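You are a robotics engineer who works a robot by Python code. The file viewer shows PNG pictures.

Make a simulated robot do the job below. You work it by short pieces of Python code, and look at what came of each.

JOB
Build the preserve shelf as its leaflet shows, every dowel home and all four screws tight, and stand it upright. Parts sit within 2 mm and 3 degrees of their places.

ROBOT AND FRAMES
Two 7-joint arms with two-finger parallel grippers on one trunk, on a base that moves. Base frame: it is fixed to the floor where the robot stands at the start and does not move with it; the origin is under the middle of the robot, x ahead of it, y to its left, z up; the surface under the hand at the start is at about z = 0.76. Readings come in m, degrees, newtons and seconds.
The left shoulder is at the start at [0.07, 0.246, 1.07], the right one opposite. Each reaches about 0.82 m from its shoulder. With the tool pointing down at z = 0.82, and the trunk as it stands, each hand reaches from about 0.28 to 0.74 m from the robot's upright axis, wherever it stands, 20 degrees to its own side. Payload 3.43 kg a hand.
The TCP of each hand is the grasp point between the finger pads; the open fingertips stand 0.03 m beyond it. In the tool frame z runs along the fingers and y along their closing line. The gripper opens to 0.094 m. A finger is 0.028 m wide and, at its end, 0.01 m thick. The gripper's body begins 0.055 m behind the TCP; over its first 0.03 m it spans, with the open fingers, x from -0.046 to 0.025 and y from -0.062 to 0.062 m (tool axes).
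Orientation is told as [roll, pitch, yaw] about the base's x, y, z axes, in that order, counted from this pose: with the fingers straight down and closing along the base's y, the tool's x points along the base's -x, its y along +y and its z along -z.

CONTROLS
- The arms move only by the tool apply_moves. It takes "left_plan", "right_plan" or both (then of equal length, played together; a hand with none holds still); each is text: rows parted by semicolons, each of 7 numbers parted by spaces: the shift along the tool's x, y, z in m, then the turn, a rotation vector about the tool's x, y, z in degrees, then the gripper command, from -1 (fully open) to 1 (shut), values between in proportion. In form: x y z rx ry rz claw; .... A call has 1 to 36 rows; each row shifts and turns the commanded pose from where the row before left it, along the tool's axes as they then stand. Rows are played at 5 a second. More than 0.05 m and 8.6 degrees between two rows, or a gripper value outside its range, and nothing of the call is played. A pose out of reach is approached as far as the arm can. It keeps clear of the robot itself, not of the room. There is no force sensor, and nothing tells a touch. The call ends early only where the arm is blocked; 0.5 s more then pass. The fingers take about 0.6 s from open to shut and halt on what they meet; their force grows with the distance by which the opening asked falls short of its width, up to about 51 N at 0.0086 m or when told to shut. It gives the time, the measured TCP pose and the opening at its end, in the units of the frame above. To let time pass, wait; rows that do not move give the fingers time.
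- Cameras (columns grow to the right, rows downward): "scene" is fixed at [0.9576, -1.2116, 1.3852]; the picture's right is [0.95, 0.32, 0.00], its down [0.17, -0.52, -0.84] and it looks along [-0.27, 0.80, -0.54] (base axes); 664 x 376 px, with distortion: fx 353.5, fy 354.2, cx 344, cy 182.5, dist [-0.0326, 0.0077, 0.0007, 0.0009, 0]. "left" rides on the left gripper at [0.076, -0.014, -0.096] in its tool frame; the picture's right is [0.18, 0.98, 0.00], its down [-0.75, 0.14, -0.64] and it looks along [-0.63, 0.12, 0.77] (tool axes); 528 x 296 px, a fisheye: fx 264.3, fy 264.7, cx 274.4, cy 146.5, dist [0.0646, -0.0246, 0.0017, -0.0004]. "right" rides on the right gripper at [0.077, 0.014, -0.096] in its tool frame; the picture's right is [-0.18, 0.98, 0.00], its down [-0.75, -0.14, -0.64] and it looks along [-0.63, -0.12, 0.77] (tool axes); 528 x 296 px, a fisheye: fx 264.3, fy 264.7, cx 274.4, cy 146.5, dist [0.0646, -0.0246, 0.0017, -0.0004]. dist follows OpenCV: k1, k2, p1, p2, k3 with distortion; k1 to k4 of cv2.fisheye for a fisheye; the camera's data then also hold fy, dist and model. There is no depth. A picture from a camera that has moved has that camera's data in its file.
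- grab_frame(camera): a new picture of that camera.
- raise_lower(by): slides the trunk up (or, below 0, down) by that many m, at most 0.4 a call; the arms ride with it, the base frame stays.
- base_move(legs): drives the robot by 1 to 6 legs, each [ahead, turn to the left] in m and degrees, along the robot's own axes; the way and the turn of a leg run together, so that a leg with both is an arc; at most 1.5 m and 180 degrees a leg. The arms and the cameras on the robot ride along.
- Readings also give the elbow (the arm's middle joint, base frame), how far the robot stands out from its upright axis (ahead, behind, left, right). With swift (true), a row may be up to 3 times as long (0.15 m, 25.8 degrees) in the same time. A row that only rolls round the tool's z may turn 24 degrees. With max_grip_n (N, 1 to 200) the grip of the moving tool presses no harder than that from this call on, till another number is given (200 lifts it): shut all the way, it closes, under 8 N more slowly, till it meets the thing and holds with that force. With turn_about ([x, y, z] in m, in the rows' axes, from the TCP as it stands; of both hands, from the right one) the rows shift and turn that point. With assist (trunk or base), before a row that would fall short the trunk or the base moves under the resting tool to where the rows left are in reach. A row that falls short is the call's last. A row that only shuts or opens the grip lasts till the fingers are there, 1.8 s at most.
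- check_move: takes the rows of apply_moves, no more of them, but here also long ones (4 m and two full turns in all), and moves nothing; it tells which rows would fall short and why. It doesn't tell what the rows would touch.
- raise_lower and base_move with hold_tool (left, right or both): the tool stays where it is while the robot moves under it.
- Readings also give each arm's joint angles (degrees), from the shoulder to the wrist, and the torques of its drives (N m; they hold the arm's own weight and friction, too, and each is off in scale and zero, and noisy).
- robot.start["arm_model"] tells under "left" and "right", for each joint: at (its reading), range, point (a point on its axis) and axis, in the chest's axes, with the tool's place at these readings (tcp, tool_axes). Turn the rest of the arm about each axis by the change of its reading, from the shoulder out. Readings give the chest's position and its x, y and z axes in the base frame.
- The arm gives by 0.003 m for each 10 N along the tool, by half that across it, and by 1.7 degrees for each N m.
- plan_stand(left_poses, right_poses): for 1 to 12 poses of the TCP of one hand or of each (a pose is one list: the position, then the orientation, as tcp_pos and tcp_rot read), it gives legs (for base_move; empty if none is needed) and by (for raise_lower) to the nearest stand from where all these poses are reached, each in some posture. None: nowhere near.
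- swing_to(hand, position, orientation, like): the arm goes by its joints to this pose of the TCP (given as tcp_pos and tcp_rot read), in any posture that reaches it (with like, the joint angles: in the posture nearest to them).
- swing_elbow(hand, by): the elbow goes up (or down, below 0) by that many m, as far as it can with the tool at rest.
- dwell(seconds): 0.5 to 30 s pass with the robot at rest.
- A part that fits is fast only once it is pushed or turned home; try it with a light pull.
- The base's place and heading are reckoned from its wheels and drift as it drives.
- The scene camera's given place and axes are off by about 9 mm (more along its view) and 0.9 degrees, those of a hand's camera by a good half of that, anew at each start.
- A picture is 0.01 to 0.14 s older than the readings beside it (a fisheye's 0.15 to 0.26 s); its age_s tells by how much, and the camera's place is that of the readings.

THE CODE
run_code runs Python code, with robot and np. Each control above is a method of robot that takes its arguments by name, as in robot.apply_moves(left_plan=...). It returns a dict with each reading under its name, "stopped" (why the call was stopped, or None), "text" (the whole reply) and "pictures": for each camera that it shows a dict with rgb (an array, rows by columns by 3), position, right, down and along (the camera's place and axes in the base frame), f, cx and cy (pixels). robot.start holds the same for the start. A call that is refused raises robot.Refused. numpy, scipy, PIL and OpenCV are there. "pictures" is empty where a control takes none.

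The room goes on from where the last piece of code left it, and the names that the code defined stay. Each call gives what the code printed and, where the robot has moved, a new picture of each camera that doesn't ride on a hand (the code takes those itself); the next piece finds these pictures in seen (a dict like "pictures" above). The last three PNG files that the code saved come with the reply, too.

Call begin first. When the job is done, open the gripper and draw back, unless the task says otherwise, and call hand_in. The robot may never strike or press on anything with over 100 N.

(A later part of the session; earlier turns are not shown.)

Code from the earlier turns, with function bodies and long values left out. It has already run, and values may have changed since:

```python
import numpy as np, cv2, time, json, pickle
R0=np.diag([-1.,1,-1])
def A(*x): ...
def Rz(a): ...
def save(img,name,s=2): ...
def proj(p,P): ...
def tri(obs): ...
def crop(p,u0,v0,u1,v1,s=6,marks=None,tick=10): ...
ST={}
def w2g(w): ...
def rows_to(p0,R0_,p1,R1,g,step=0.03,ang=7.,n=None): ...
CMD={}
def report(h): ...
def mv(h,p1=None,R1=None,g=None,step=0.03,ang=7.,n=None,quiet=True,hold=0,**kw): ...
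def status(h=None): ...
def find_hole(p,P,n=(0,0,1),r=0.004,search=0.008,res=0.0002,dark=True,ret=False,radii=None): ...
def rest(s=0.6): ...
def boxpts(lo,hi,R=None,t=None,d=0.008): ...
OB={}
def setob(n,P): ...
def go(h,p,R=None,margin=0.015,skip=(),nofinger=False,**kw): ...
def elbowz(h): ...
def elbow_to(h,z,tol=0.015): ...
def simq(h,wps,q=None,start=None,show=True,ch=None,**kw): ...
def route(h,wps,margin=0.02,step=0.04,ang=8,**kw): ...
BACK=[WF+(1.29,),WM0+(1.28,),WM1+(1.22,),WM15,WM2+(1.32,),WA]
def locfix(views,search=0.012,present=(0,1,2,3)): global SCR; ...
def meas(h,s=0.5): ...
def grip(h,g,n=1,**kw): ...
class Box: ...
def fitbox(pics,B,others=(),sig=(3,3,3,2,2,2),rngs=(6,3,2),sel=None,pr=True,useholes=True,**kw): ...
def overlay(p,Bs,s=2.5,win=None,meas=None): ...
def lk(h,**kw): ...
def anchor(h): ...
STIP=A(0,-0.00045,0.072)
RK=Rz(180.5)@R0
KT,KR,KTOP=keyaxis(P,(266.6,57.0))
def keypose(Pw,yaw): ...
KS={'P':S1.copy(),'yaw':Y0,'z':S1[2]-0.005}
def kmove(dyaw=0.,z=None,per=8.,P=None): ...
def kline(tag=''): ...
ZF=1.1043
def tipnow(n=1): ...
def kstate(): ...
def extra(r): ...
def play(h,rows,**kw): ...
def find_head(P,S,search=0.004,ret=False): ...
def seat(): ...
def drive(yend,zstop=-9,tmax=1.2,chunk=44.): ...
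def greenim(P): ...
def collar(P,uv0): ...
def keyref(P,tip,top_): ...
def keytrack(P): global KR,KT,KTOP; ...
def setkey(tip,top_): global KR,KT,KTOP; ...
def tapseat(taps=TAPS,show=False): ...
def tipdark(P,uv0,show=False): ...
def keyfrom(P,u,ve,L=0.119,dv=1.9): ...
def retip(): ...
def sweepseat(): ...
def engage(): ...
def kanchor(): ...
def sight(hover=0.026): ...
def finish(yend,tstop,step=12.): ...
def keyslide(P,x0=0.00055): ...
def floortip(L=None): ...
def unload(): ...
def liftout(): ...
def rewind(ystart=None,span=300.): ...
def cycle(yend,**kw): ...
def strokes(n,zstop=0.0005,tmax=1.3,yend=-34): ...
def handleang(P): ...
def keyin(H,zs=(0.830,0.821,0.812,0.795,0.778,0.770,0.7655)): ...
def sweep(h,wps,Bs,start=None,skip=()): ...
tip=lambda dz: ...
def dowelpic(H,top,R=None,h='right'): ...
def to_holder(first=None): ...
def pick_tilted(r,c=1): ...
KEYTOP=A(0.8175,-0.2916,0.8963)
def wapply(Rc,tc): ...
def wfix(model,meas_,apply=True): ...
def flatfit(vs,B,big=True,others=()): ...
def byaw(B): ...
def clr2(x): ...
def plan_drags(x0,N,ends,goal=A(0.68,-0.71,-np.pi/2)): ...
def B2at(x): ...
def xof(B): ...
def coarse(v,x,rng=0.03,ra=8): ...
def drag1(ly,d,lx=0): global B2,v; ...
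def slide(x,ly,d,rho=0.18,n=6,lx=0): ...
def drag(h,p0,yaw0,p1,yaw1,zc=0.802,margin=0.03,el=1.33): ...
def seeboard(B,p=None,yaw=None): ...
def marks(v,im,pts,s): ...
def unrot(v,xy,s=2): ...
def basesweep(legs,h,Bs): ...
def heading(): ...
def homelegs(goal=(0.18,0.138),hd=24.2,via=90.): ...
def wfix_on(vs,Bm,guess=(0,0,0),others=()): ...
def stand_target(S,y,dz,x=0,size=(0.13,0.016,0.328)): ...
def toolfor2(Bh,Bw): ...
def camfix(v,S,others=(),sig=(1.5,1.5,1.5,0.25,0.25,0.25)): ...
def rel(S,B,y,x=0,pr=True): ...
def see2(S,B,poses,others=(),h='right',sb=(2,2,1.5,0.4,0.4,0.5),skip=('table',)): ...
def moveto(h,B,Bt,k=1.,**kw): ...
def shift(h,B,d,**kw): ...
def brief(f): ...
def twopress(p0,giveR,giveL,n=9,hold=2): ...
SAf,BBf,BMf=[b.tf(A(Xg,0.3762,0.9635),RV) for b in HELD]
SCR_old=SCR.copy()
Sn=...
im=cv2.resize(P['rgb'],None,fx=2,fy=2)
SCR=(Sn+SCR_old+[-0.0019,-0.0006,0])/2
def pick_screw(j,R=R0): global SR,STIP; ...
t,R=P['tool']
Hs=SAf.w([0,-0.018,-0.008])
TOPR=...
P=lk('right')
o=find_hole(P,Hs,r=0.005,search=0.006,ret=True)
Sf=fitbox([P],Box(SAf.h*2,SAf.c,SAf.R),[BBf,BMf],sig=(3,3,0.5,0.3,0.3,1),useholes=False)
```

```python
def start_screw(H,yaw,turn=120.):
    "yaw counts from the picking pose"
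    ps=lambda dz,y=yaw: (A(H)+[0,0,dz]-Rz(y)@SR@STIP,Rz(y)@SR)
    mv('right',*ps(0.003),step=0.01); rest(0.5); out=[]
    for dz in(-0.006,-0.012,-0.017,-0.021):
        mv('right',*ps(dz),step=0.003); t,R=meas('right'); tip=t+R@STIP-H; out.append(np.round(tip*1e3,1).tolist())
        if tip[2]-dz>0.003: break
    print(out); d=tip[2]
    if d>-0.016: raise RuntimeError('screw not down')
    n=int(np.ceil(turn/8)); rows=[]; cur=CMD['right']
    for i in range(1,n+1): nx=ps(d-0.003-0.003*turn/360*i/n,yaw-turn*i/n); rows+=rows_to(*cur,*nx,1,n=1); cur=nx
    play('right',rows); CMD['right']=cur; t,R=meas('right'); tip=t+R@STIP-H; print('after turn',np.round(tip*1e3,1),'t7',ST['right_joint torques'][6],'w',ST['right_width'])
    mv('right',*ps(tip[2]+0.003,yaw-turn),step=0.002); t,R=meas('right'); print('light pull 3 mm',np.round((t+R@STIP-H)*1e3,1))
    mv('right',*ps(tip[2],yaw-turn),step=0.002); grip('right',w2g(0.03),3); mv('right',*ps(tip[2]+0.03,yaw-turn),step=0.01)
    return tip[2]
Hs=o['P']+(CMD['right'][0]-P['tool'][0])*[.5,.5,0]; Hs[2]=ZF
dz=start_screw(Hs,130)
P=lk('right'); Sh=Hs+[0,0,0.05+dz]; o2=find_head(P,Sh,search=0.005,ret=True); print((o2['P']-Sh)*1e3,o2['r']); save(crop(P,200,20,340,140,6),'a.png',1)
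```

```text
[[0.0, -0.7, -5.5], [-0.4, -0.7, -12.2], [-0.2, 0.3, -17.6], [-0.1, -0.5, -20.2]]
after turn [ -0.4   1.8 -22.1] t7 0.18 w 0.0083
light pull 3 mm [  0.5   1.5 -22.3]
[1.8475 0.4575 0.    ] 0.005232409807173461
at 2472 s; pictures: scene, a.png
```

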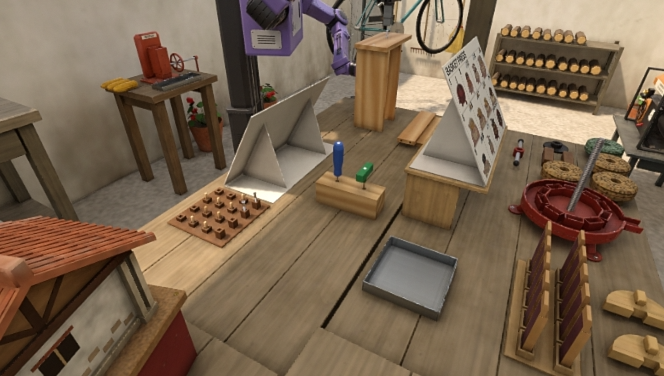

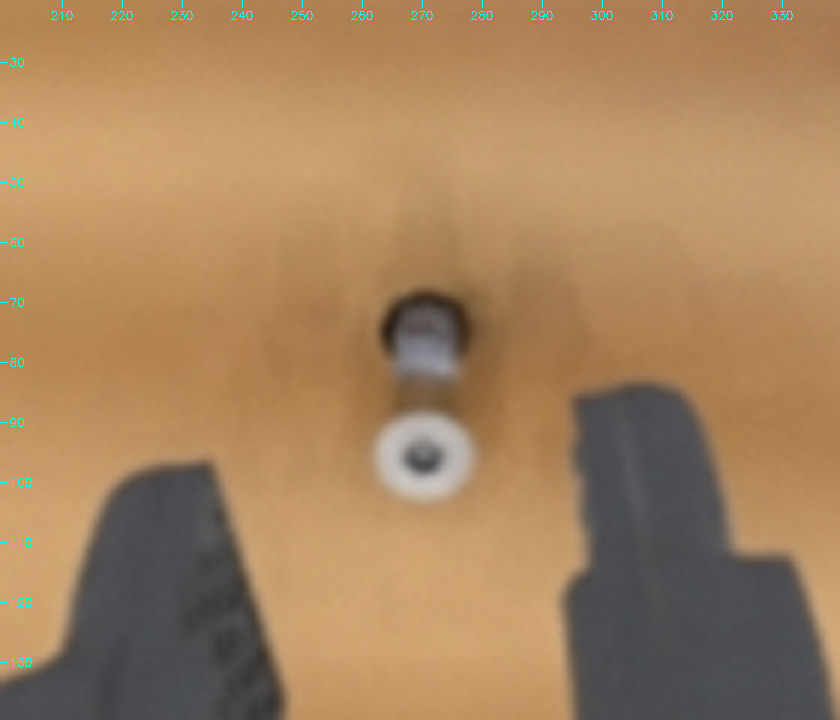

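```python
def headtri(Sh,yaws=(10,100,190),up=0.06):
    obs=[]
    for y in yaws:
        go('right',Sh+[0,0,up],(0,0,y),ang=8); P=lk('right'); o=find_head(P,Sh,search=0.005); obs.append((P,o['uv']))
    Q,res=tri(obs); print('head',np.round(Q,4),'over face %.1f'%((Q[2]-ZF)*1e3),res); return Q
HD=headtri(Hs+[0,0,0.030])
go('right',CMD['right'][0]+[0,0,0.04],(0,0,100),ang=8)
KOUT=[((0.67,0.17,1.28),(0,0,60)),((0.72,0.04,1.22),(0,0,45),1.34),((0.78,-0.10,1.13),(0,0,45)),((0.79,-0.26,1.12),(0,0,90)),((0.80,-0.294,1.10),RK)]
route('right',KOUT); 
go('right',(0.815,-0.292,0.95),RK,step=0.02); anchor('right'); grip('right',-1,2)
P=lk('right'); k=find_hole(P,KEYTOP,r=0.0045,dark=False,search=0.008); print(k['P'],k['r'],k['e']); save(P['rgb'],'a.png',2)
```

```text
head [0.6072 0.3757 1.1351] over face 30.8 [array([-0.1, -0.1]), array([-0.2,  0.1]), array([-0.1,  0.1])]
[ 0.8165 -0.2926  0.8963] 0.004222613303123605 0.00012282492554024297
at 2498 s; pictures: scene, a.png
```

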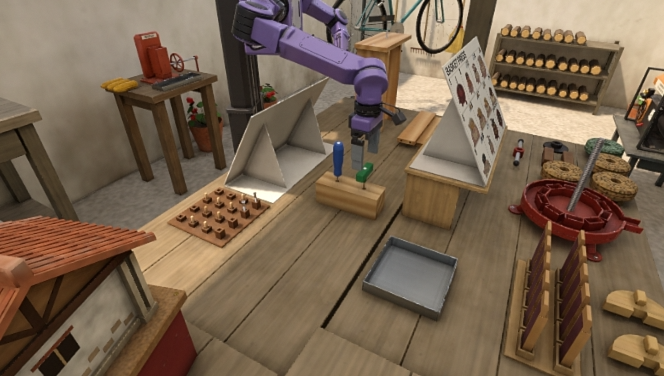

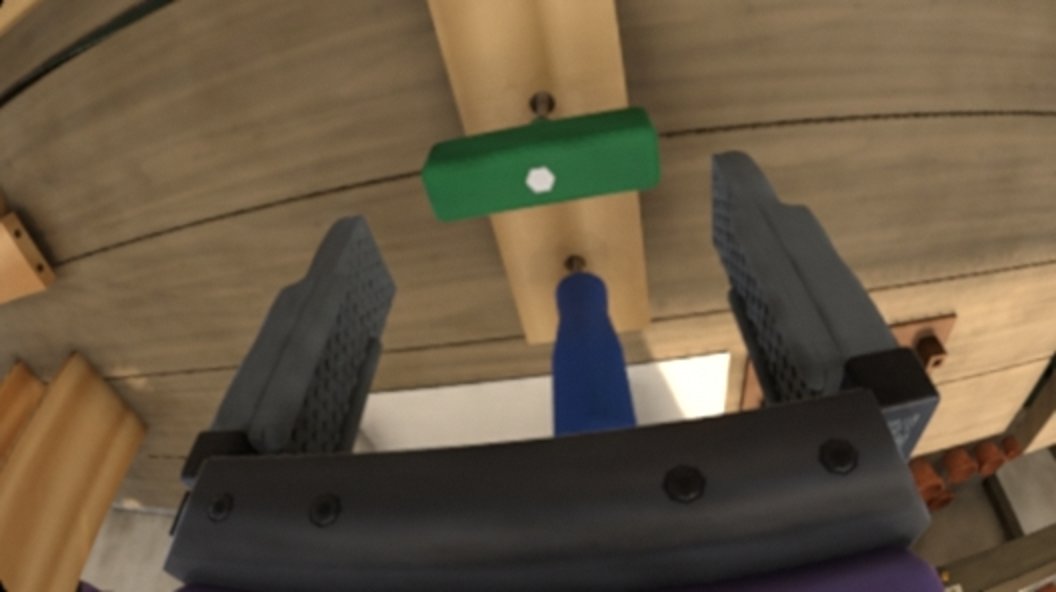

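```python
KEYTOP=k['P'].copy(); BLKH=A(0.8168,-0.2925,0.826)
def take_key(Kt):
    OB.pop('tkey',None); pk=A(Kt[0],Kt[1],0.8843); go('right',pk+[0,0,0.02],RK,margin=0.005,step=0.015); go('right',pk,RK,margin=0.005,step=0.008); w=grip('right',1,3); print('w',w); assert 0.075<w<0.080
    mv('right',pk+[0,0,0.03],step=0.006); mv('right',pk+[0,0,0.09],step=0.012); P=lk('right'); t,R=P['tool']
    k=find_hole(P,t+R@A(0,0,-0.012),n=-R[:,2],r=0.0045,dark=False,search=0.004); tp_=R.T@(k['P']-t); setkey(A(tp_[0],tp_[1],0.119),tp_); print('top',np.round(tp_*1e3,2),ST['right_width']); return P
P=take_key(KEYTOP); save(P['rgb'],'a.png',2)
KIN=[((0.80,-0.294,1.10),RK),((0.79,-0.26,1.12),(0,0,90)),((0.78,-0.10,1.15),(0,0,45)),((0.72,0.04,1.24),(0,0,45),1.35),((0.67,0.17,1.30),(0,0,60),1.40)]
print(simq('right',KIN)); route('right',KIN)
KS.update(P=A(*HD[:2],HD[2]+0.03),yaw=90.,z=HD[2]+0.03,seat=HD[2]-0.003)
go('right',*keypose(KS['P'],90.)); kanchor(); status('right')
P=floortip(); save(crop(P,240,20,300,120,8,marks=proj(P,P['tool'][0]+P['tool'][1]@KT)),'b.png',1)
```

```text
w 0.0776
top [ -0.2    0.22 -12.  ] 0.0776
[ 0.8   -0.294  1.1  ] (0.048, 'finger/driver', 0, 0.17) 0.0 [ 153.   97.   42.   80.  -51. -131. -124.]  el [ 0.47 -0.32  1.21]
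[ 0.79 -0.26  1.12] (0.068, 'cam/bench', 0, 0.08) 0.0 [ 146.   96.   51.   86.  -46. -135.  -24.]  el [ 0.47 -0.32  1.22]
[ 0.78 -0.1   1.15] (0.098, 'body/bench', 0, 0.29) 0.0 [ 142.   81.   49.   99.  -37. -124.   39.]  el [ 0.51 -0.29  1.28]
[0.72 0.04 1.24] (0.115, 'body/bench', 0, 0.12) 0.0 [ 148.   60.   53.  103.  -19. -123.   58.] [ 141.   62.   61.  103.  -19. -127.   62.] el [ 0.54 -0.23  1.35]
[0.67 0.17 1.3 ] (0.163, 'finger/asm', 0, 0.71) 0.0 [ 140.   39.   69.   93.   -8. -125.   58.] [ 136.   40.   73.   93.   -9. -128.   62.] el [ 0.57 -0.14  1.4 ]
((0.048, 'finger/driver', 0, 0.17), 0, np.float64(16.69676387677015))
right [0.6064 0.3772 1.2844] [-0.1  0.  89.9] w 0.0775 q [122.5, 3.7, 86.1, 64.1, -13.9, -128.3, 42.7] el [0.5657 0.0562 1.3859]
chest [0.1787 0.1408 1.234 ] base [0.1896, 0.1132, 15.1]
shaft width 5.0 px, contrast 242/118/228, u 270.35 end 53.51
shaft width 5.1 px, contrast 240/118/228, u 270.35 end 53.51
tip [ -0.79  -0.26 119.  ] top [ -0.27   0.16 -12.  ]
at 2523 s; pictures: scene, a.png, b.png
```

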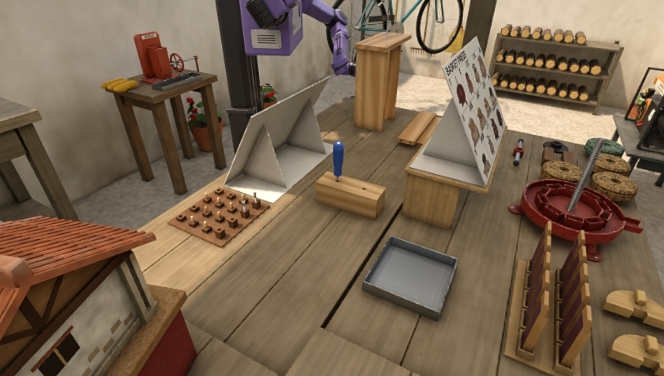

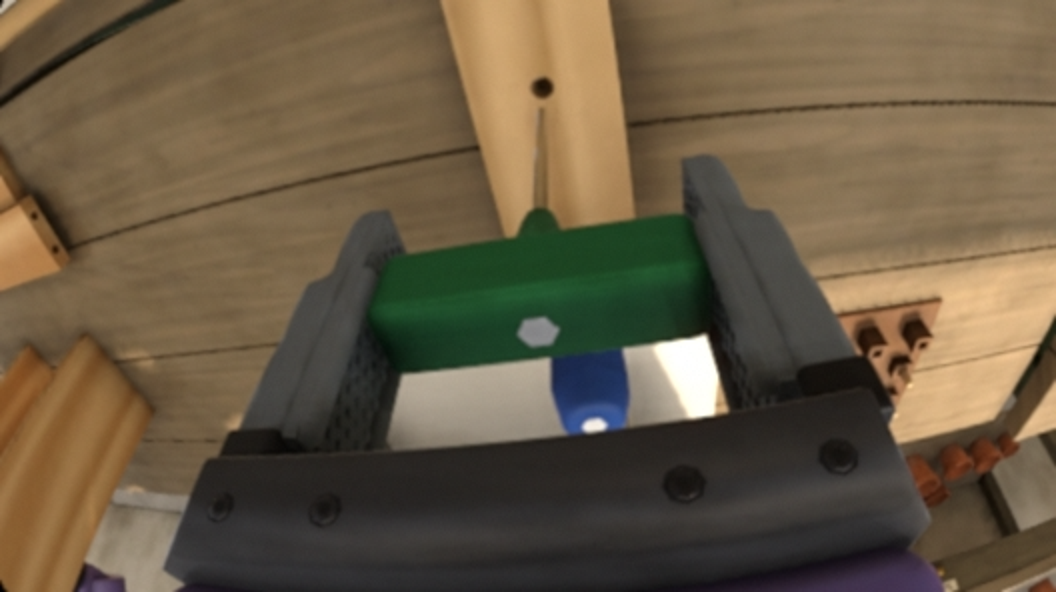

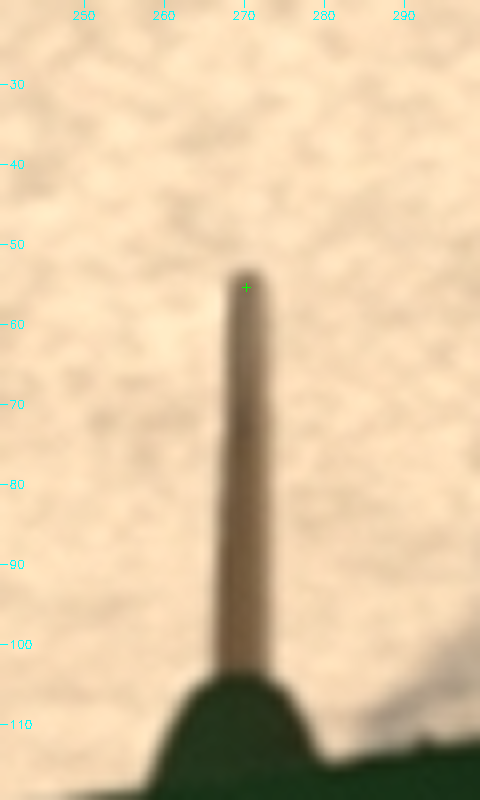

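```python
import time
t00=time.time()
kmove(KS['yaw']-272,per=8.4); d=sight(0.026); print('head offset',d*1e3)
okk=sweepseat(); print(okk,KS['yaw'],kstate())
if not okk:
    d=sight(0.026); print(d*1e3); okk=sweepseat(); print(okk)
if okk: print(drive(-34))
save(crop(KS['pic'],230,20,310,120,7),'a.png',1); print(time.time()-t00)
```

```text
head offset [0.3134 0.4603 0.    ]
  seated after turn 0 at 0.6
True 272.0 (array([0.6076, 0.3753, 1.1317]), np.float64(-0.14177889536060165), 0.07)
stroke 306 deg tip z 24.7 (vs model -1.2) lat [-0.4  0.5] t7 0.21 0.19 0.21 0.23 0.30 0.26 0.27 lag 0.5 w 77.4
(np.float64(-0.0011979354844780282), np.float64(0.23), 0.27)
79.95130920410156
at 2546 s; pictures: scene, a.png
```

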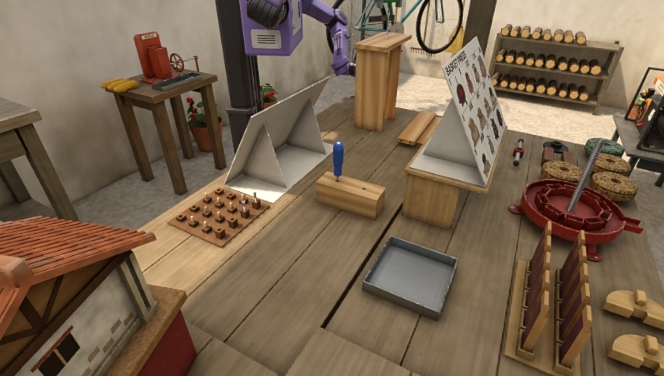

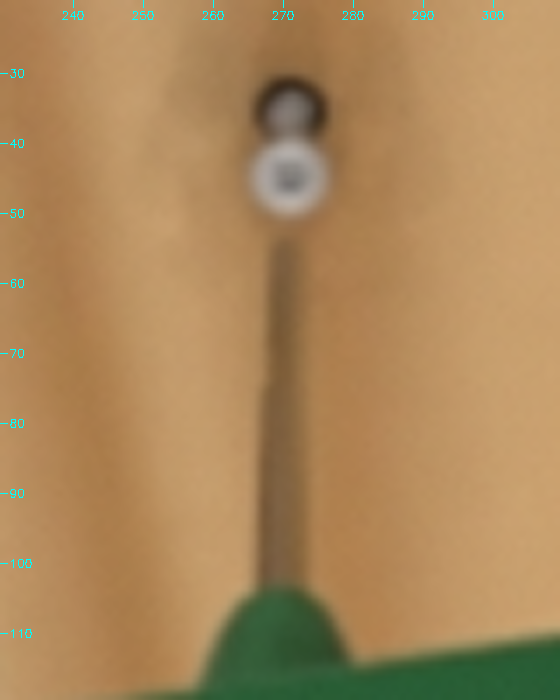

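```python
t00=time.time(); strokes(4); print(time.time()-t00, KT*1e3,KTOP*1e3)
save(crop(KS['pic'],230,20,310,120,7),'a.png',1)
```

```text
key sticks, wiggling -3.0
  re-anchor, off by [-0.  -0.9 -1.9]
  dtip [0.1 0.2] start 268 stroke 302 deg tip z 21.6 (vs model -1.1) lat [-0.2  0.2] t7 0.38 0.28 0.27 0.33 0.27 0.37 0.39 lag 1.0 w 77.3
  dtip [0.1 0. ] start 270 stroke 304 deg tip z 18.8 (vs model -0.7) lat [-0.3  0.7] t7 0.30 0.41 0.41 0.45 0.41 0.50 0.47 lag 1.0 w 77.3
  key sticks, wiggling -2.9
Traceback (most recent call last):
  File "code232", line 1, in <module>
    t00=time.time(); strokes(4); print(time.time()-t00, KT*1e3,KTOP*1e3)
                     ~~~~~~~^^^
RuntimeError: key stuck
at 2621 s; pictures: scene
```

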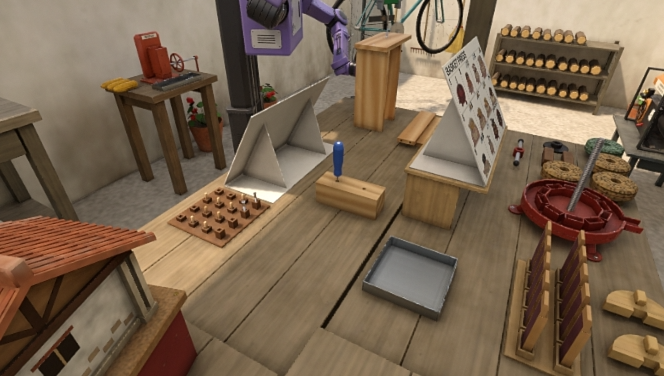

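```python
print({k:v for k,v in KS.items() if 'pic' not in k}); 
for i in range(3): print(np.round((tipnow()-A(*KS['P'][:2],KS['z']))*1e3,1),ST['right_joint torques'])
report('right'); report('left'); status('right')
P=lk('right',free=False); t,R=P['tool']; print(keyslide(P)*1e3)
save(crop(P,230,20,310,120,7),'a.png',1)
```

```text
{'P': array([0.6068, 0.3753, 1.1251]), 'yaw': -29.748999999999995, 'z': np.float64(1.125069585990911), 'seat': np.float64(1.123069585990911), 'dtip': array([0.0001, 0.    , 0.    ])}
[ 1.   0.3 -2.3] [12.9, 5.91, 2.36, -8.0, -0.01, 0.13, 0.07]
[ 1.   0.2 -2.3] [13.06, 6.48, 2.2, -7.35, -0.15, 0.1, -0.01]
[ 1.   0.3 -2.3] [12.54, 5.97, 1.94, -7.76, -0.17, 0.2, -0.01]
right at [0.6069 0.3757 1.242 ] [  0.1   0.  -29.6] err mm [ 0.4  0.4 -2.1] deg [-0.1 -0.2  0.1] w 0.0773
left at [0.5903 0.3761 0.9639] [136.9  89.7 -43.2] err mm [-1.7  0.1  1.9] deg [-0.2 -0.2 -0.1] w 0.0202
right [0.6069 0.3757 1.242 ] [  0.1   0.  -29.6] w 0.0773 q [149.8, -10.5, 39.0, 70.8, 17.3, -95.0, 123.3] el [0.459  0.0747 1.4644]
chest [0.1784 0.1398 1.2339] base [0.1896, 0.1132, 15.1]
[  0.55     0.3639 -12.8063]
at 2623 s; pictures: scene, a.png
```

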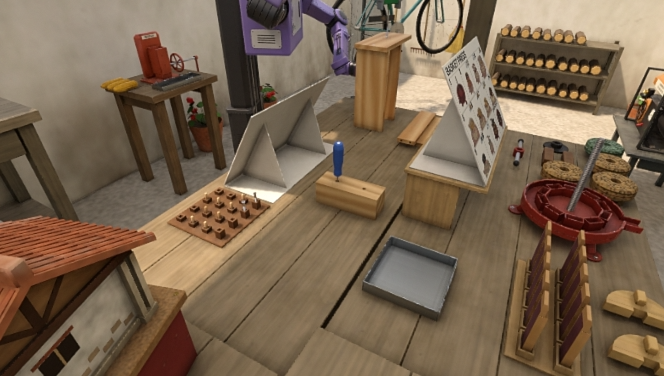

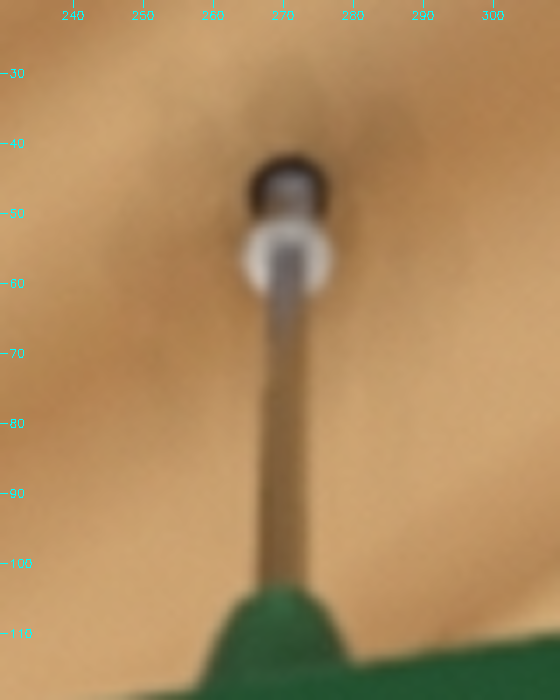

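```python
z=KS['seat']
for dz in(0.004,0.006,0.009):
    kmove(0,z+dz); e=(tipnow()-A(*KS['P'][:2],KS['z']))*1e3; print(dz,np.round(e,1),ST['right_joint torques'])
    if e[2]<-5: break
```

```text
0.004 [ 0.5 -0.1 -2.1] [12.94, 6.33, 2.9, -7.92, 0.08, 0.07, 0.03]
0.006 [-0.   0.1 -2.7] [12.97, 6.17, 2.2, -7.7, -0.16, 0.18, 0.05]
0.009 [-0.3 -0.5 -2.7] [13.11, 6.92, 1.89, -7.61, -0.15, 0.04, 0.02]
at 2627 s; pictures: scene
```

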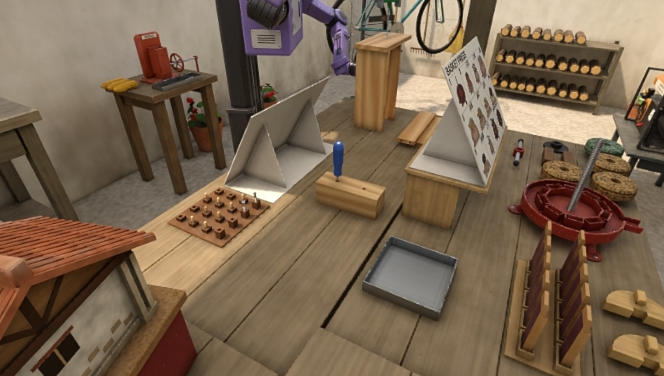

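```python
src='''
def liftout():
    z=KS['seat']; e0=None
    for dz in(0.002,0.006,0.011):
        kmove(0,z+dz); e=tipnow(0)[2]-KS['z']
        if e0 is None: e0=max(e,-0.003)
        elif e-e0<-0.003:
            print('  key sticks, wiggling',round(e*1e3,1))
            for d in(2,-4,5,-6,3):
                kmove(d,per=2)
                if tipnow(0)[2]-KS['z']-e0>-0.002: break
            else: raise RuntimeError('key stuck')
    return e
def windback(span=300.):
    if elbowz('right')>KEL+0.04: kmove(0,KS['seat']+0.025); elbow_to('right',KEL)
    kmove(-span,per=8.4); kmove(0,KS['seat']+0.029); kanchor()
def rewind(ystart=None,span=300.):
    b=unload(); nk=retip(); liftout(); d=nk[0]-KT; setkey(*nk); KS['dtip']=d; windback(span)
'''
exec(src); open('lib25.py','w').write(src); KEL=1.39
t00=time.time(); windback(); status('right'); engage(); print(KS['yaw']); drive(-34); strokes(3); print(time.time()-t00, KT*1e3,KTOP*1e3); status('right')
save(crop(KS['pic'],230,20,310,120,7),'a.png',1)
```

```text
right [0.6073 0.3754 1.2698] [  0.2   0.1 -89.7] w 0.0773 q [112.6, 4.2, 99.0, 66.5, -20.2, -138.3, -126.5] el [0.5828 0.0584 1.3499]
chest [0.1769 0.1407 1.2329] base [0.1896, 0.1132, 15.1]
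Traceback (most recent call last):
  File "code235", line 21, in <module>
    t00=time.time(); windback(); status('right'); engage(); print(KS['yaw']); drive(-34); strokes(3); print(time.time()-t00, KT*1e3,KTOP*1e3); status('right')
                                                  ~~~~~~^^
RuntimeError: sight [ 0.0004 -0.0001  0.    ] r 0.0052 slip 0.0040 e [ 0.0003  0.0001 -0.    ]
at 2640 s; pictures: scene
```

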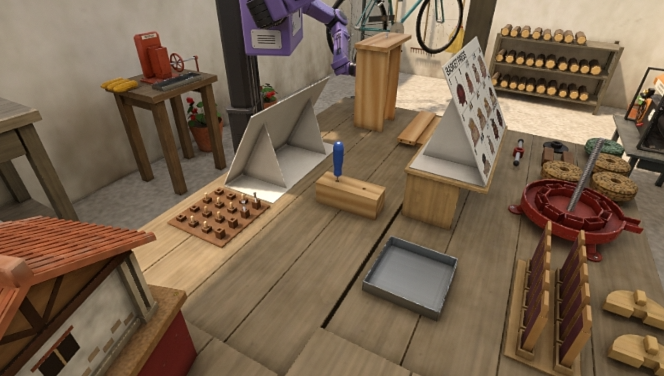

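```python
P=lk('right'); t,R=P['tool']; k=find_hole(P,t+R@KTOP,n=-R[:,2],r=0.0045,dark=False,search=0.005,ret=True); print(R.T@(k['P']-t)*1e3,KTOP*1e3,k['r'],k['e'],k['s'])
save(crop(P,220,20,320,190,6,marks=proj(P,np.array([t+R@KT,t+R@KTOP]))),'a.png',1)
```

```text
[  3.6773   1.0827 -12.    ] [ -0.2452   0.1841 -12.    ] 0.0040127481631531845 0.00011647861831252751 0.8433272242546082
at 2641 s; pictures: scene, a.png
```

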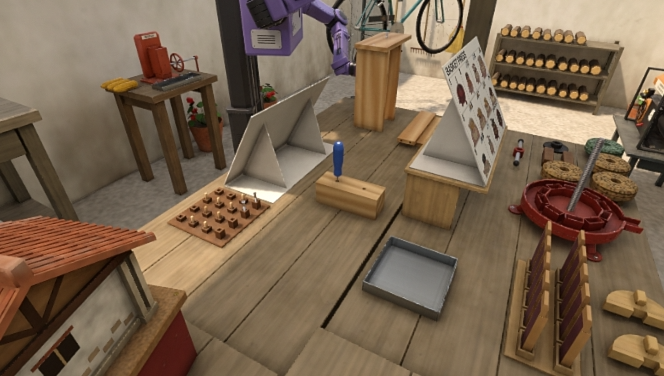

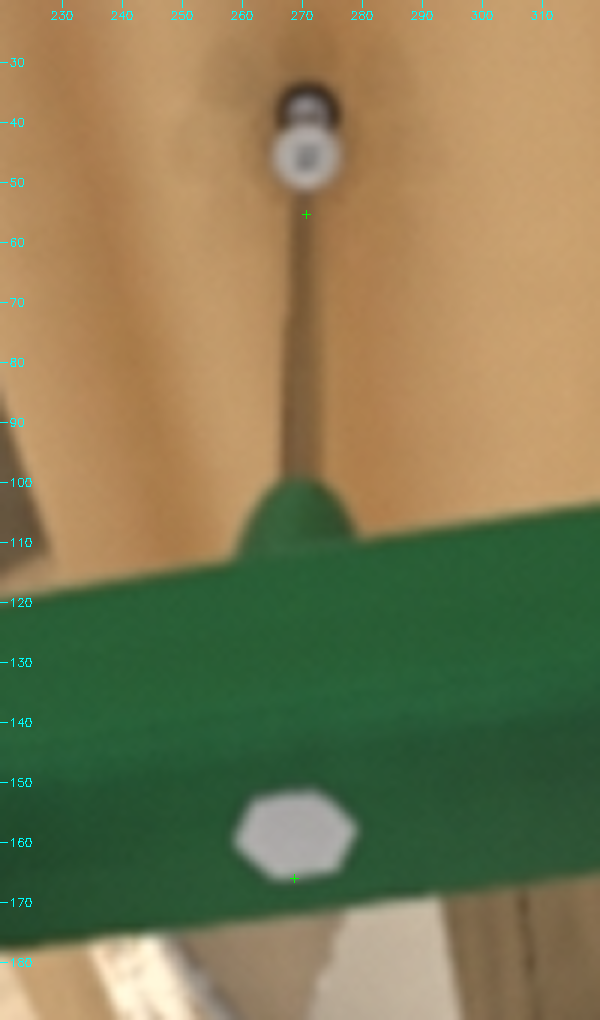

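```python
tp_=keyslide(P,x0=-0.00025); print(tp_*1e3)
setkey(A(KT[0],KT[1],tp_[2]+0.131),tp_)
kmove(0,ZF+0.055); P=floortip(); save(crop(P,240,20,300,120,8,marks=proj(P,P['tool'][0]+P['tool'][1]@KT)),'b.png',1)
kmove(0,KS['seat']+0.029); kanchor(); print(KS['yaw'])
engage(); print(KS['yaw']); drive(-34); 
strokes(2); print(KT*1e3,KTOP*1e3); status('right')
save(crop(KS['pic'],230,20,310,120,7),'a.png',1)
```

```text
[-0.25    0.2313 -7.6579]
shaft width 5.0 px, contrast 232/113/219, u 270.38 end 51.47
shaft width 5.0 px, contrast 232/113/219, u 270.38 end 51.48
tip [ -0.56  -0.24 123.34] top [-0.17  0.23 -7.66]
270.251
Traceback (most recent call last):
  File "code237", line 5, in <module>
    engage(); print(KS['yaw']); drive(-34);
    ~~~~~~^^
RuntimeError: sight [-0.    -0.001  0.   ] r 0.0052 slip 0.0048 e [-0.0002 -0.0001  0.    ]
at 2669 s; pictures: scene, b.png
```

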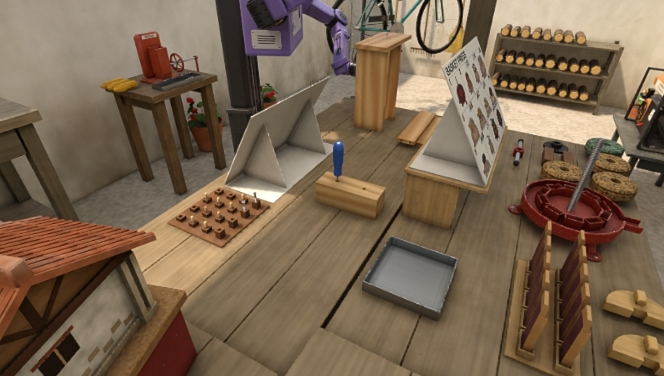

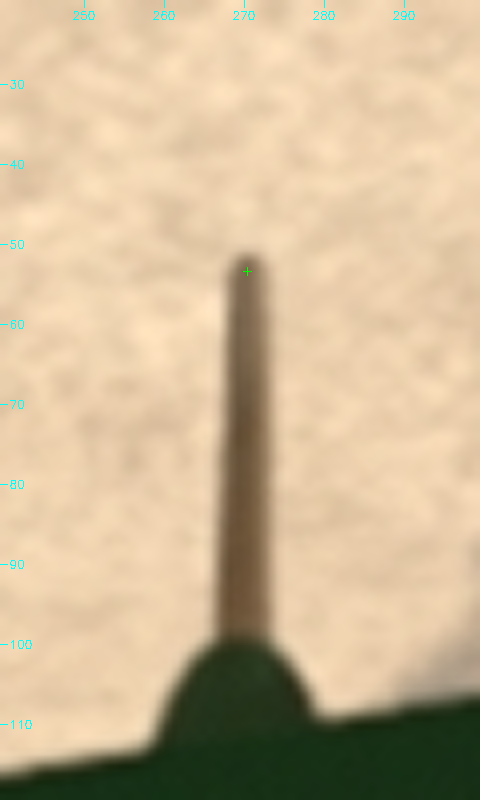

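```python
P=lk('right'); t,R=P['tool']; print(keyslide(P,x0=-0.0002)*1e3,KTOP*1e3,ST['right_width'],ST['right_joint torques']); print({k:v for k,v in KS.items() if 'pic' not in k})
save(crop(P,220,20,320,190,6,marks=proj(P,np.array([t+R@KT,t+R@KTOP]))),'a.png',1); save(P['rgb'],'b.png',2)
```

```text
[-0.2     0.2435 -2.1047] [-0.1665  0.228  -7.6579] 0.0772 [15.64, 2.53, 7.93, -3.29, -0.21, 0.04, 0.01]
{'P': array([0.6071, 0.3758, 1.1521]), 'yaw': 270.251, 'z': np.float64(1.152069585990911), 'seat': np.float64(1.123069585990911), 'dtip': array([0.0001, 0.    , 0.    ])}
at 2670 s; pictures: scene, a.png, b.png
```

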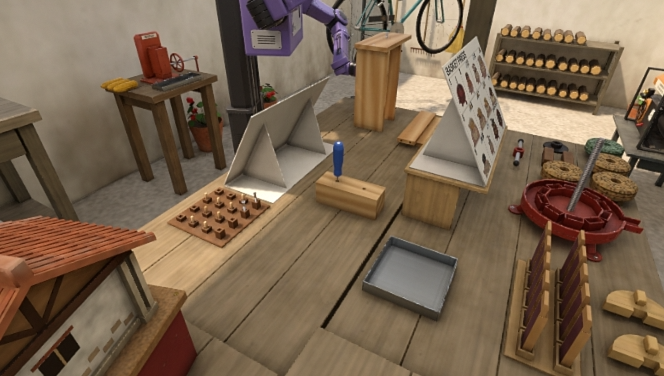

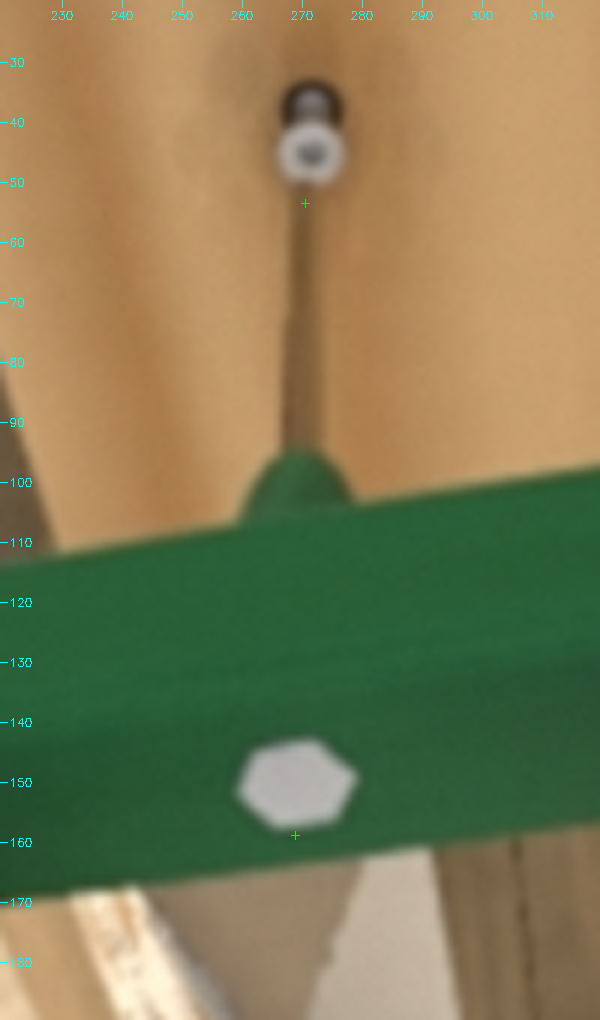

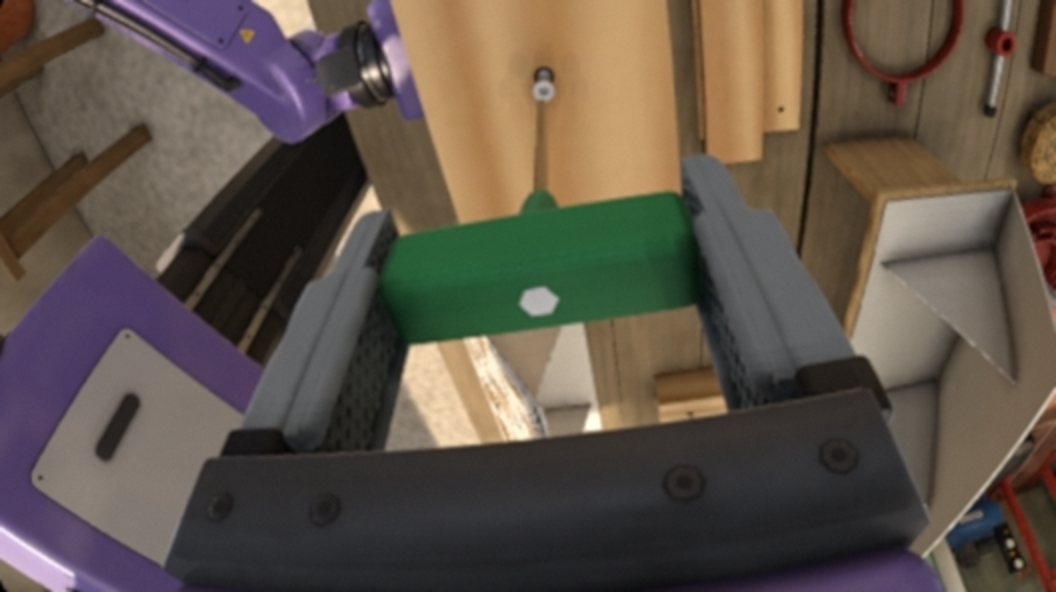

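```python
def ktop():
    P=lk('right',free=False); return keyslide(P,x0=-0.0002)
tp_=ktop(); setkey(A(KT[0],KT[1],tp_[2]+0.131),tp_); kmove(0,ZF+0.055)
print('start',ktop()*1e3,ST['right_width'],ST['right_joint torques'])
kmove(0,ZF+0.065); kmove(0,ZF+0.055); print('after rows',ktop()*1e3,ST['right_width'])
rest(3); print('after 3 s',ktop()*1e3,ST['right_width']); report('right')
kanchor(); print(ST['text'][:900]); print('after anchor',ktop()*1e3,ST['right_width']); report('right')
```

```text
start [-0.2     0.238  -2.1112] 0.0772 [15.8, 2.3, 7.17, -3.09, -0.19, 0.03, 0.01]
after rows [-0.2     0.2375 -2.1179] 0.0772
after 3 s [-0.2     0.2362 -2.1075] 0.0772
right at [0.6059 0.3771 1.2881] [  0.1   0.3 -89.6] err mm [-0.9  1.2 -0.1] deg [0.1 0.1 0.1] w 0.0772
clock: 2674.3
left_tcp_pos: [0.6329, 0.2827, 0.9639]
left_tcp_rot: [125.4, 89.7, -63.5]
left_width: 0.0202
left_joint angles: [58.6, 43.6, 71.1, 117.8, -74.5, 76.3, 93.0]
left_joint torques: [12.49, 0.65, 9.63, 6.08, -0.61, 0.11, 0.26]
left_elbow: [0.3291, 0.5956, 1.107]
right_tcp_pos: [0.65, 0.281, 1.2891]
right_tcp_rot: [0.0, 0.4, -98.6]
right_width: 0.0772
right_joint angles: [117.0, 3.4, 95.4, 63.5, -16.6, -136.8, -129.8]
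right_joint torques: [15.49, 2.77, 7.85, -2.53, -0.27, 0.01, 0.05]
right_elbow: [0.5667, -0.0289, 1.3661]
right joints allow a turn about the tool's z of: [250.0, -60.0]
trunk travel left (down, up): [-0.813, 0.027]
robot x, y, heading: [0.1896, 0.1132, 15.1]
stands out: [0.556, 0.272, 0.497, 0.309]
chest position: [0.1889, 0.1139, 1.233]
chest axes: [[0.9651, 0.2619, -0.0003], [-0.2619, 0.9651, -0.0001], [0.0003, 0.0002, 1.0]]
after anchor [-0.2     0.2403 -2.1049] 0.0772
right at [0.6069 0.3763 1.2874] [  0.1   0.3 -89.6] err mm [ 0.   0.3 -0.8] deg [0.1 0.1 0.1] w 0.0772
at 2680 s; pictures: scene
```

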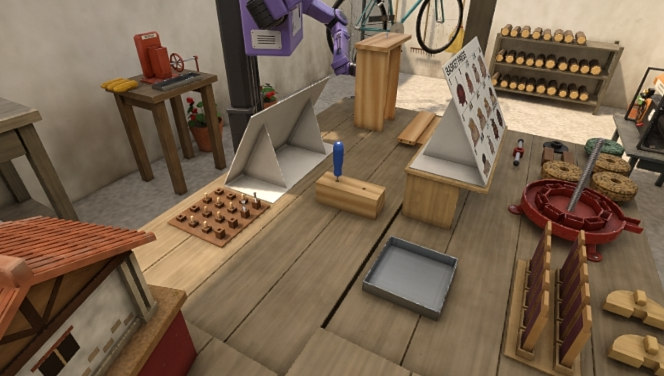

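```python
elbow_to('right',1.40); print('after elbow',ktop()*1e3,ST['right_width']); report('right'); kanchor()
kmove(300,per=8.4); print('after turn',ktop()*1e3,ST['right_width']); report('right'); status('right')
elbow_to('right',1.39); print('after elbow',ktop()*1e3,ST['right_width']); report('right')
kmove(-300,per=8.4); print('after turn back',ktop()*1e3,ST['right_width']); report('right'); status('right')
```

```text
after elbow [-0.2     0.2242 -2.1085] 0.0772
right at [0.6067 0.3762 1.2874] [  0.1   0.3 -89.7] err mm [-0.2  0.3 -0.8] deg [0.1 0.1 0. ] w 0.0772
after turn [-0.2     0.19   -2.0869] 0.0772
right at [0.6066 0.3763 1.2874] [ -0.    0.2 -29.4] err mm [-0.2  0.7 -0.8] deg [-0.2  0.1  0.3] w 0.0772
right [0.6066 0.3763 1.2874] [ -0.    0.2 -29.4] w 0.0772 q [150.9, -11.4, 38.8, 63.5, 23.5, -105.1, 126.4] el [0.4537 0.0772 1.4653]
chest [0.1774 0.1404 1.233 ] base [0.1896, 0.1132, 15.1]
after elbow [-0.2     0.1506 -2.0351] 0.0772
right at [0.6065 0.3763 1.2875] [ -0.    0.2 -29.4] err mm [-0.3  0.6 -0.7] deg [-0.2  0.1  0.3] w 0.0772
after turn back [-0.2     0.1999 -2.0304] 0.0771
right at [0.6069 0.376  1.2878] [  0.3   0.1 -89.7] err mm [ 0.1  0.  -0.4] deg [-0.1 -0.1  0. ] w 0.0771
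right [0.6069 0.376  1.2878] [  0.3   0.1 -89.7] w 0.0771 q [112.8, 2.8, 101.8, 63.7, -17.5, -144.0, -123.1] el [0.5768 0.0687 1.3546]
chest [0.1774 0.1404 1.233 ] base [0.1896, 0.1132, 15.1]
at 2702 s; pictures: scene
```

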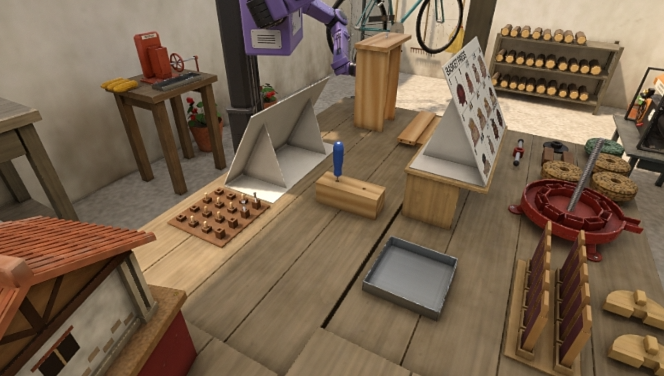

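```python
src='''
def ktrack(P,lim=0.0005):
    "follow an axial slide of the key in the grip"
    tp_=keyslide(P,x0=KTOP[0]); d=tp_[2]-KTOP[2]
    if abs(d)>lim: print('  key slid %.1f mm, top at %.1f'%(d*1e3,tp_[2]*1e3)); setkey(KT+[0,0,d],KTOP+[0,0,d])
    return d if abs(d)>lim else 0
def liftout():
    z=KS['seat']; kmove(0,z)
    for dy,dz in((2.5,0.0015),(-5,0.003),(5,0.0045),(-2.5,0.006)): kmove(dy,z+dz,per=1.3)
    e=tipnow(0)[2]-KS['z']
    if e<-0.0025: print('  lift lag %.1f'%(e*1e3))
    kmove(0,z+0.012); return e
def windback(span=300.):
    kmove(0,KS['seat']+0.02); kmove(-span,per=8.4); kmove(0,KS['seat']+0.032); ktrack(lk('right',free=False,s=0.5)); kmove(0,KS['seat']+0.029)
    if elbowz('right')>KEL+0.03: elbow_to('right',KEL)
    kanchor()
def tryseat(off=(0,0),sweep=0):
    z=KS['seat']; P0=KS['P'].copy(); Rk=Rz(KS['yaw'])@R0; y0=KS['yaw']; log=[]
    kmove(0,z+0.0058,P=P0+Rk@A(*off,0)*1e-3); rest(0.5); kmove(0,z+0.001); kmove(0,z-0.002)
    for i,d in enumerate([0,-4,8,-4]+[8]*sweep):
        if d: kmove(d,per=4)
        if i in(1,2): continue
        e=tipnow()[2]-z; log.append(round(e*1e3,1))
        if e<-0.0022: raise RuntimeError('key too low %s'%log)
        if e<0.0016 or ST['right_joint torques'][6]>0.3: print('  seat',off,log,end=''); return True
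    print('  no seat',off,log); unload(); liftout(); kmove(KS['yaw']-y0,z+0.032,P=P0); ktrack(lk('right',free=False,s=0.5)); return False
def engage():
    for off,sw in(((0,0),0),((0,0),8),((0.5,0),0),((-0.5,0),0),((0,0.5),0),((0,-0.5),0),((0.6,0),8),((-0.6,0),8)):
        sight(0.026)
        if tryseat(off,sw): return
    raise RuntimeError('not seated')
def kpush(to=-0.011):
    "let the key slide back up in a light grip while it stands in the socket"
    P=lk('right',free=False); ktrack(P,0.0002); d=KTOP[2]-to; t,R=CMD['right']
    play('right',[[0]*6+[1]]*3,max_grip_n=7); mv('right',t+R[:,2]*d,step=0.0015); rest(0.5); play('right',[[0]*6+[1]]*3,max_grip_n=200); ktrack(lk('right',free=False),0.0002)
    kmove(0,KS['seat']-0.002)
'''
exec(src); open('lib26.py','w').write(src)
ktrack(lk('right',free=False),0.00005); kmove(0,ZF+0.055); P=floortip(); kmove(0,KS['seat']+0.029); kanchor(); print(KS['yaw'])
engage(); print(kstate(),KS['yaw'])
```

```text
key slid 0.1 mm, top at -2.0
shaft width 4.7 px, contrast 227/115/217, u 270.18 end 49.44
shaft width 4.7 px, contrast 227/115/217, u 270.19 end 49.44
tip [ -0.69  -0.48 128.97] top [-0.14  0.21 -2.03]
270.251
  seat (0, 0) [np.float64(0.1)](array([0.6057, 0.3747, 1.1228]), np.float64(-0.09262869096065332), 0.02) 270.251
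at 2726 s; pictures: scene
```

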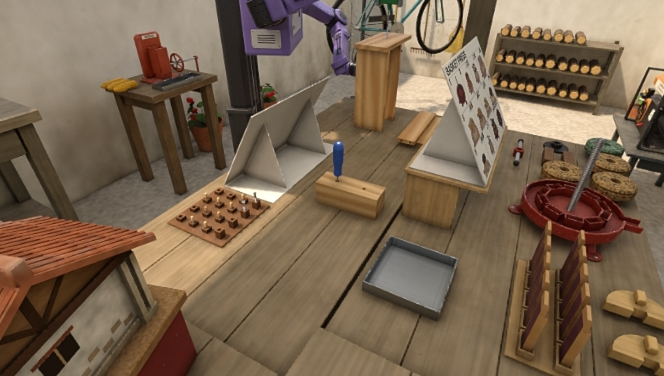

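```python
kpush(-0.011); print(KT*1e3,KTOP*1e3,ST['right_width'],kstate(),(KS['seat']-ZF)*1e3)
nk=retip(); print(nk[0]*1e3,nk[1]*1e3)
save(crop(KS['spic'],220,20,320,190,6,marks=proj(KS['spic'],np.array([KS['spic']['tool'][0]+KS['spic']['tool'][1]@X for X in(KT,KTOP)]))),'a.png',1)
```

```text
right at [0.6066 0.3753 1.2524] [  0.3   0.5 -89.8] err mm [-0.3 -0.5 11.3] deg [ 0.3  0.  -0.1] w 0.0772
[ -0.6924  -0.483  128.9676] [-0.1385  0.2129 -2.0324] 0.0772 (array([0.6058, 0.3761, 1.1226]), np.float64(0.006311921681908379), 0.0) 18.76958599091094
[ -0.5818  -0.1485 128.9676] [-0.1477  0.2313 -2.0324]
at 2732 s; pictures: scene, a.png
```

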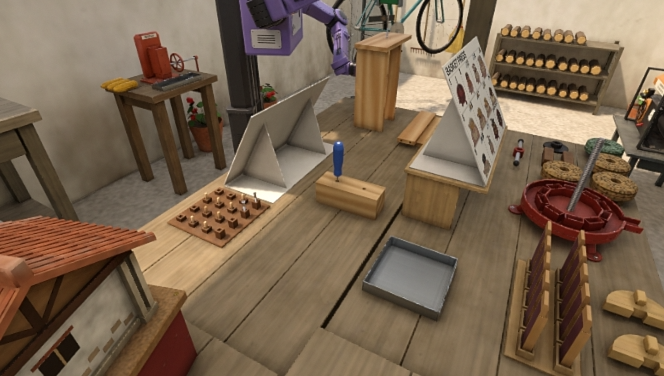

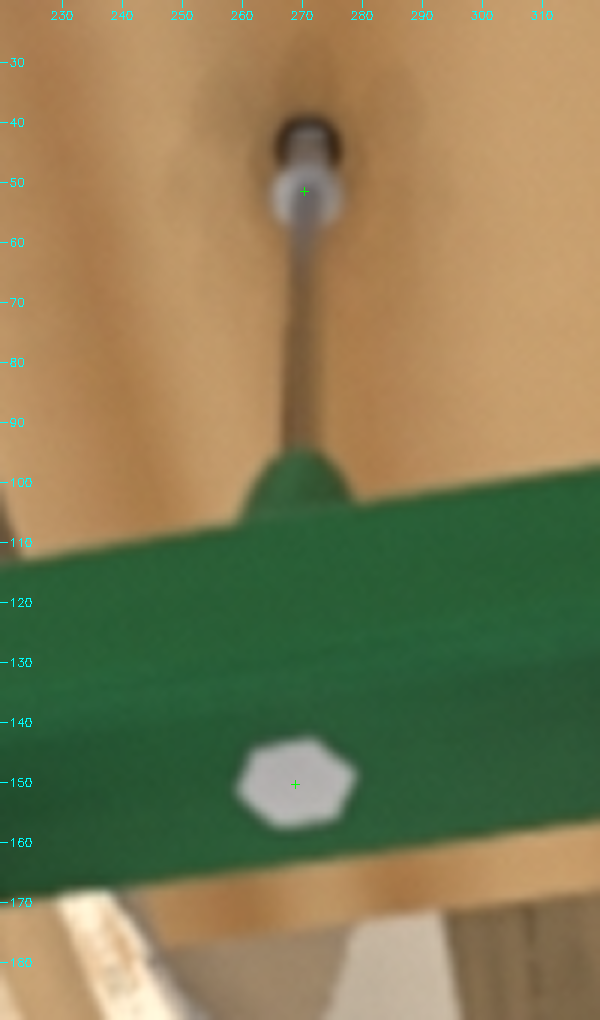

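```python
def kpush(to=-0.011,w=0.0785):
    P=lk('right',free=False); ktrack(P,0.0002); kmove(0,KS['seat']-0.0005); d=KTOP[2]-to; t,R=CMD['right']
    print('light w',grip('right',w2g(w),2)); mv('right',t+R[:,2]*d,step=0.002); rest(0.5); report('right'); print('shut',grip('right',1,2))
    t2,R2=meas('right'); L=(t2[2]-KS['seat']); print('L by height %.1f'%(L*1e3))
    P=lk('right',free=False); return P,L
P,L=kpush(); t,R=P['tool']; print(keyslide(P,x0=KTOP[0])*1e3)
k=find_hole(P,t+R@A(0,0,L-0.131),n=-R[:,2],r=0.0045,dark=False,search=0.006); print(R.T@(k['P']-t)*1e3)
o=find_head(P,t+R@A(0,0,L-0.003),search=0.003); print(R.T@(o['P']-t)*1e3)
save(crop(P,220,20,320,190,6),'a.png',1)
```

```text
light w 0.0786
right at [0.6069 0.3764 1.2466] [  0.5   0.4 -89.8] err mm [-0.1  0.5  4. ] deg [ 0.2 -0.2 -0.1] w 0.0789
shut 0.0776
L by height 124.1
[-0.1385  0.3068 -7.3958]
[-0.6342  0.2    -6.8519]
[ -1.5909  -1.2901 121.1208]
at 2738 s; pictures: scene, a.png
```

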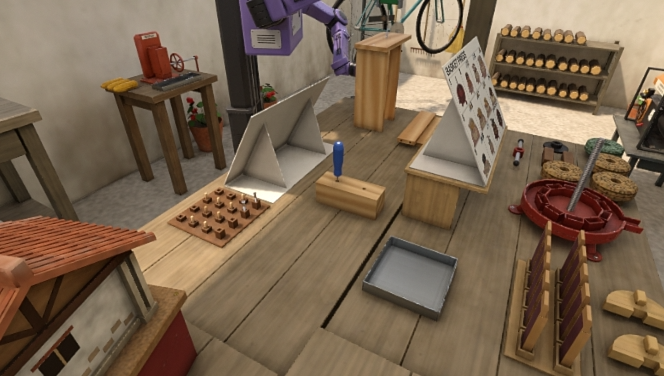

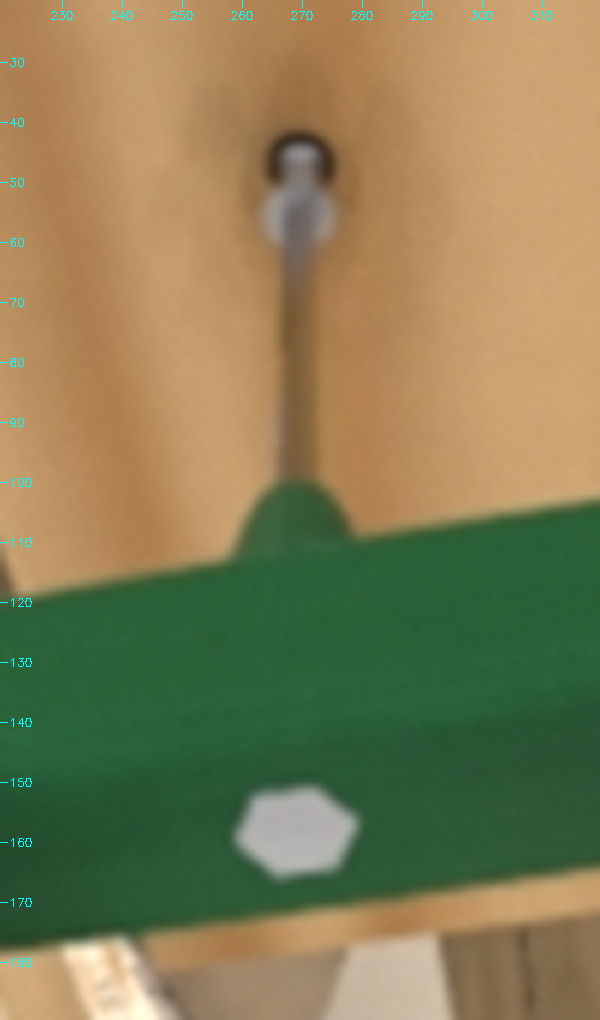

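```python
tp_=keyslide(P,x0=-0.0002); setkey(A(-0.0012,-0.0008,tp_[2]+0.131),tp_)
kmove(0,KS['seat']-0.002)
for i in range(2):
    nk=retip(); setkey(*nk); kmove(0,KS['seat']-0.002); print(KT*1e3,KTOP*1e3,kstate()); report('right')
drive(-34)
strokes(1); print(KT*1e3,KTOP*1e3)
```

```text
[ -1.4291  -1.094  123.6724] [-0.2056  0.2894 -7.3276] (array([0.6065, 0.3761, 1.1226]), np.float64(-0.09541346299262386), -0.01)
right at [0.6072 0.3764 1.2463] [  0.2   0.5 -89.8] err mm [0.3 0.5 1.5] deg [-0.   0.4 -0.1] w 0.0776
[ -1.4443  -1.1744 123.6724] [-0.2205  0.2879 -7.3276] (array([0.6064, 0.376 , 1.1226]), np.float64(-0.09556350340670673), 0.0)
right at [0.6072 0.3763 1.2463] [  0.2   0.5 -89.8] err mm [0.3 0.4 1.5] deg [-0.   0.4 -0.1] w 0.0776
stroke 304 deg tip z 16.2 (vs model -0.1) lat [0.1 0.8] t7 0.41 0.50 0.52 0.53 0.50 0.45 0.58 lag 1.2 w 77.5
  seat (0, 0) [np.float64(0.1)]  dtip [ 0.1 -0. ] start 271 stroke 305 deg tip z 13.8 (vs model 0.3) lat [0.3 0.2] t7 0.57 0.57 0.60 0.60 0.64 0.48 0.63 lag 1.4 w 77.1
[ -1.3477  -1.203  123.6724] [-0.2083  0.2493 -7.3276]
at 2789 s; pictures: scene
```

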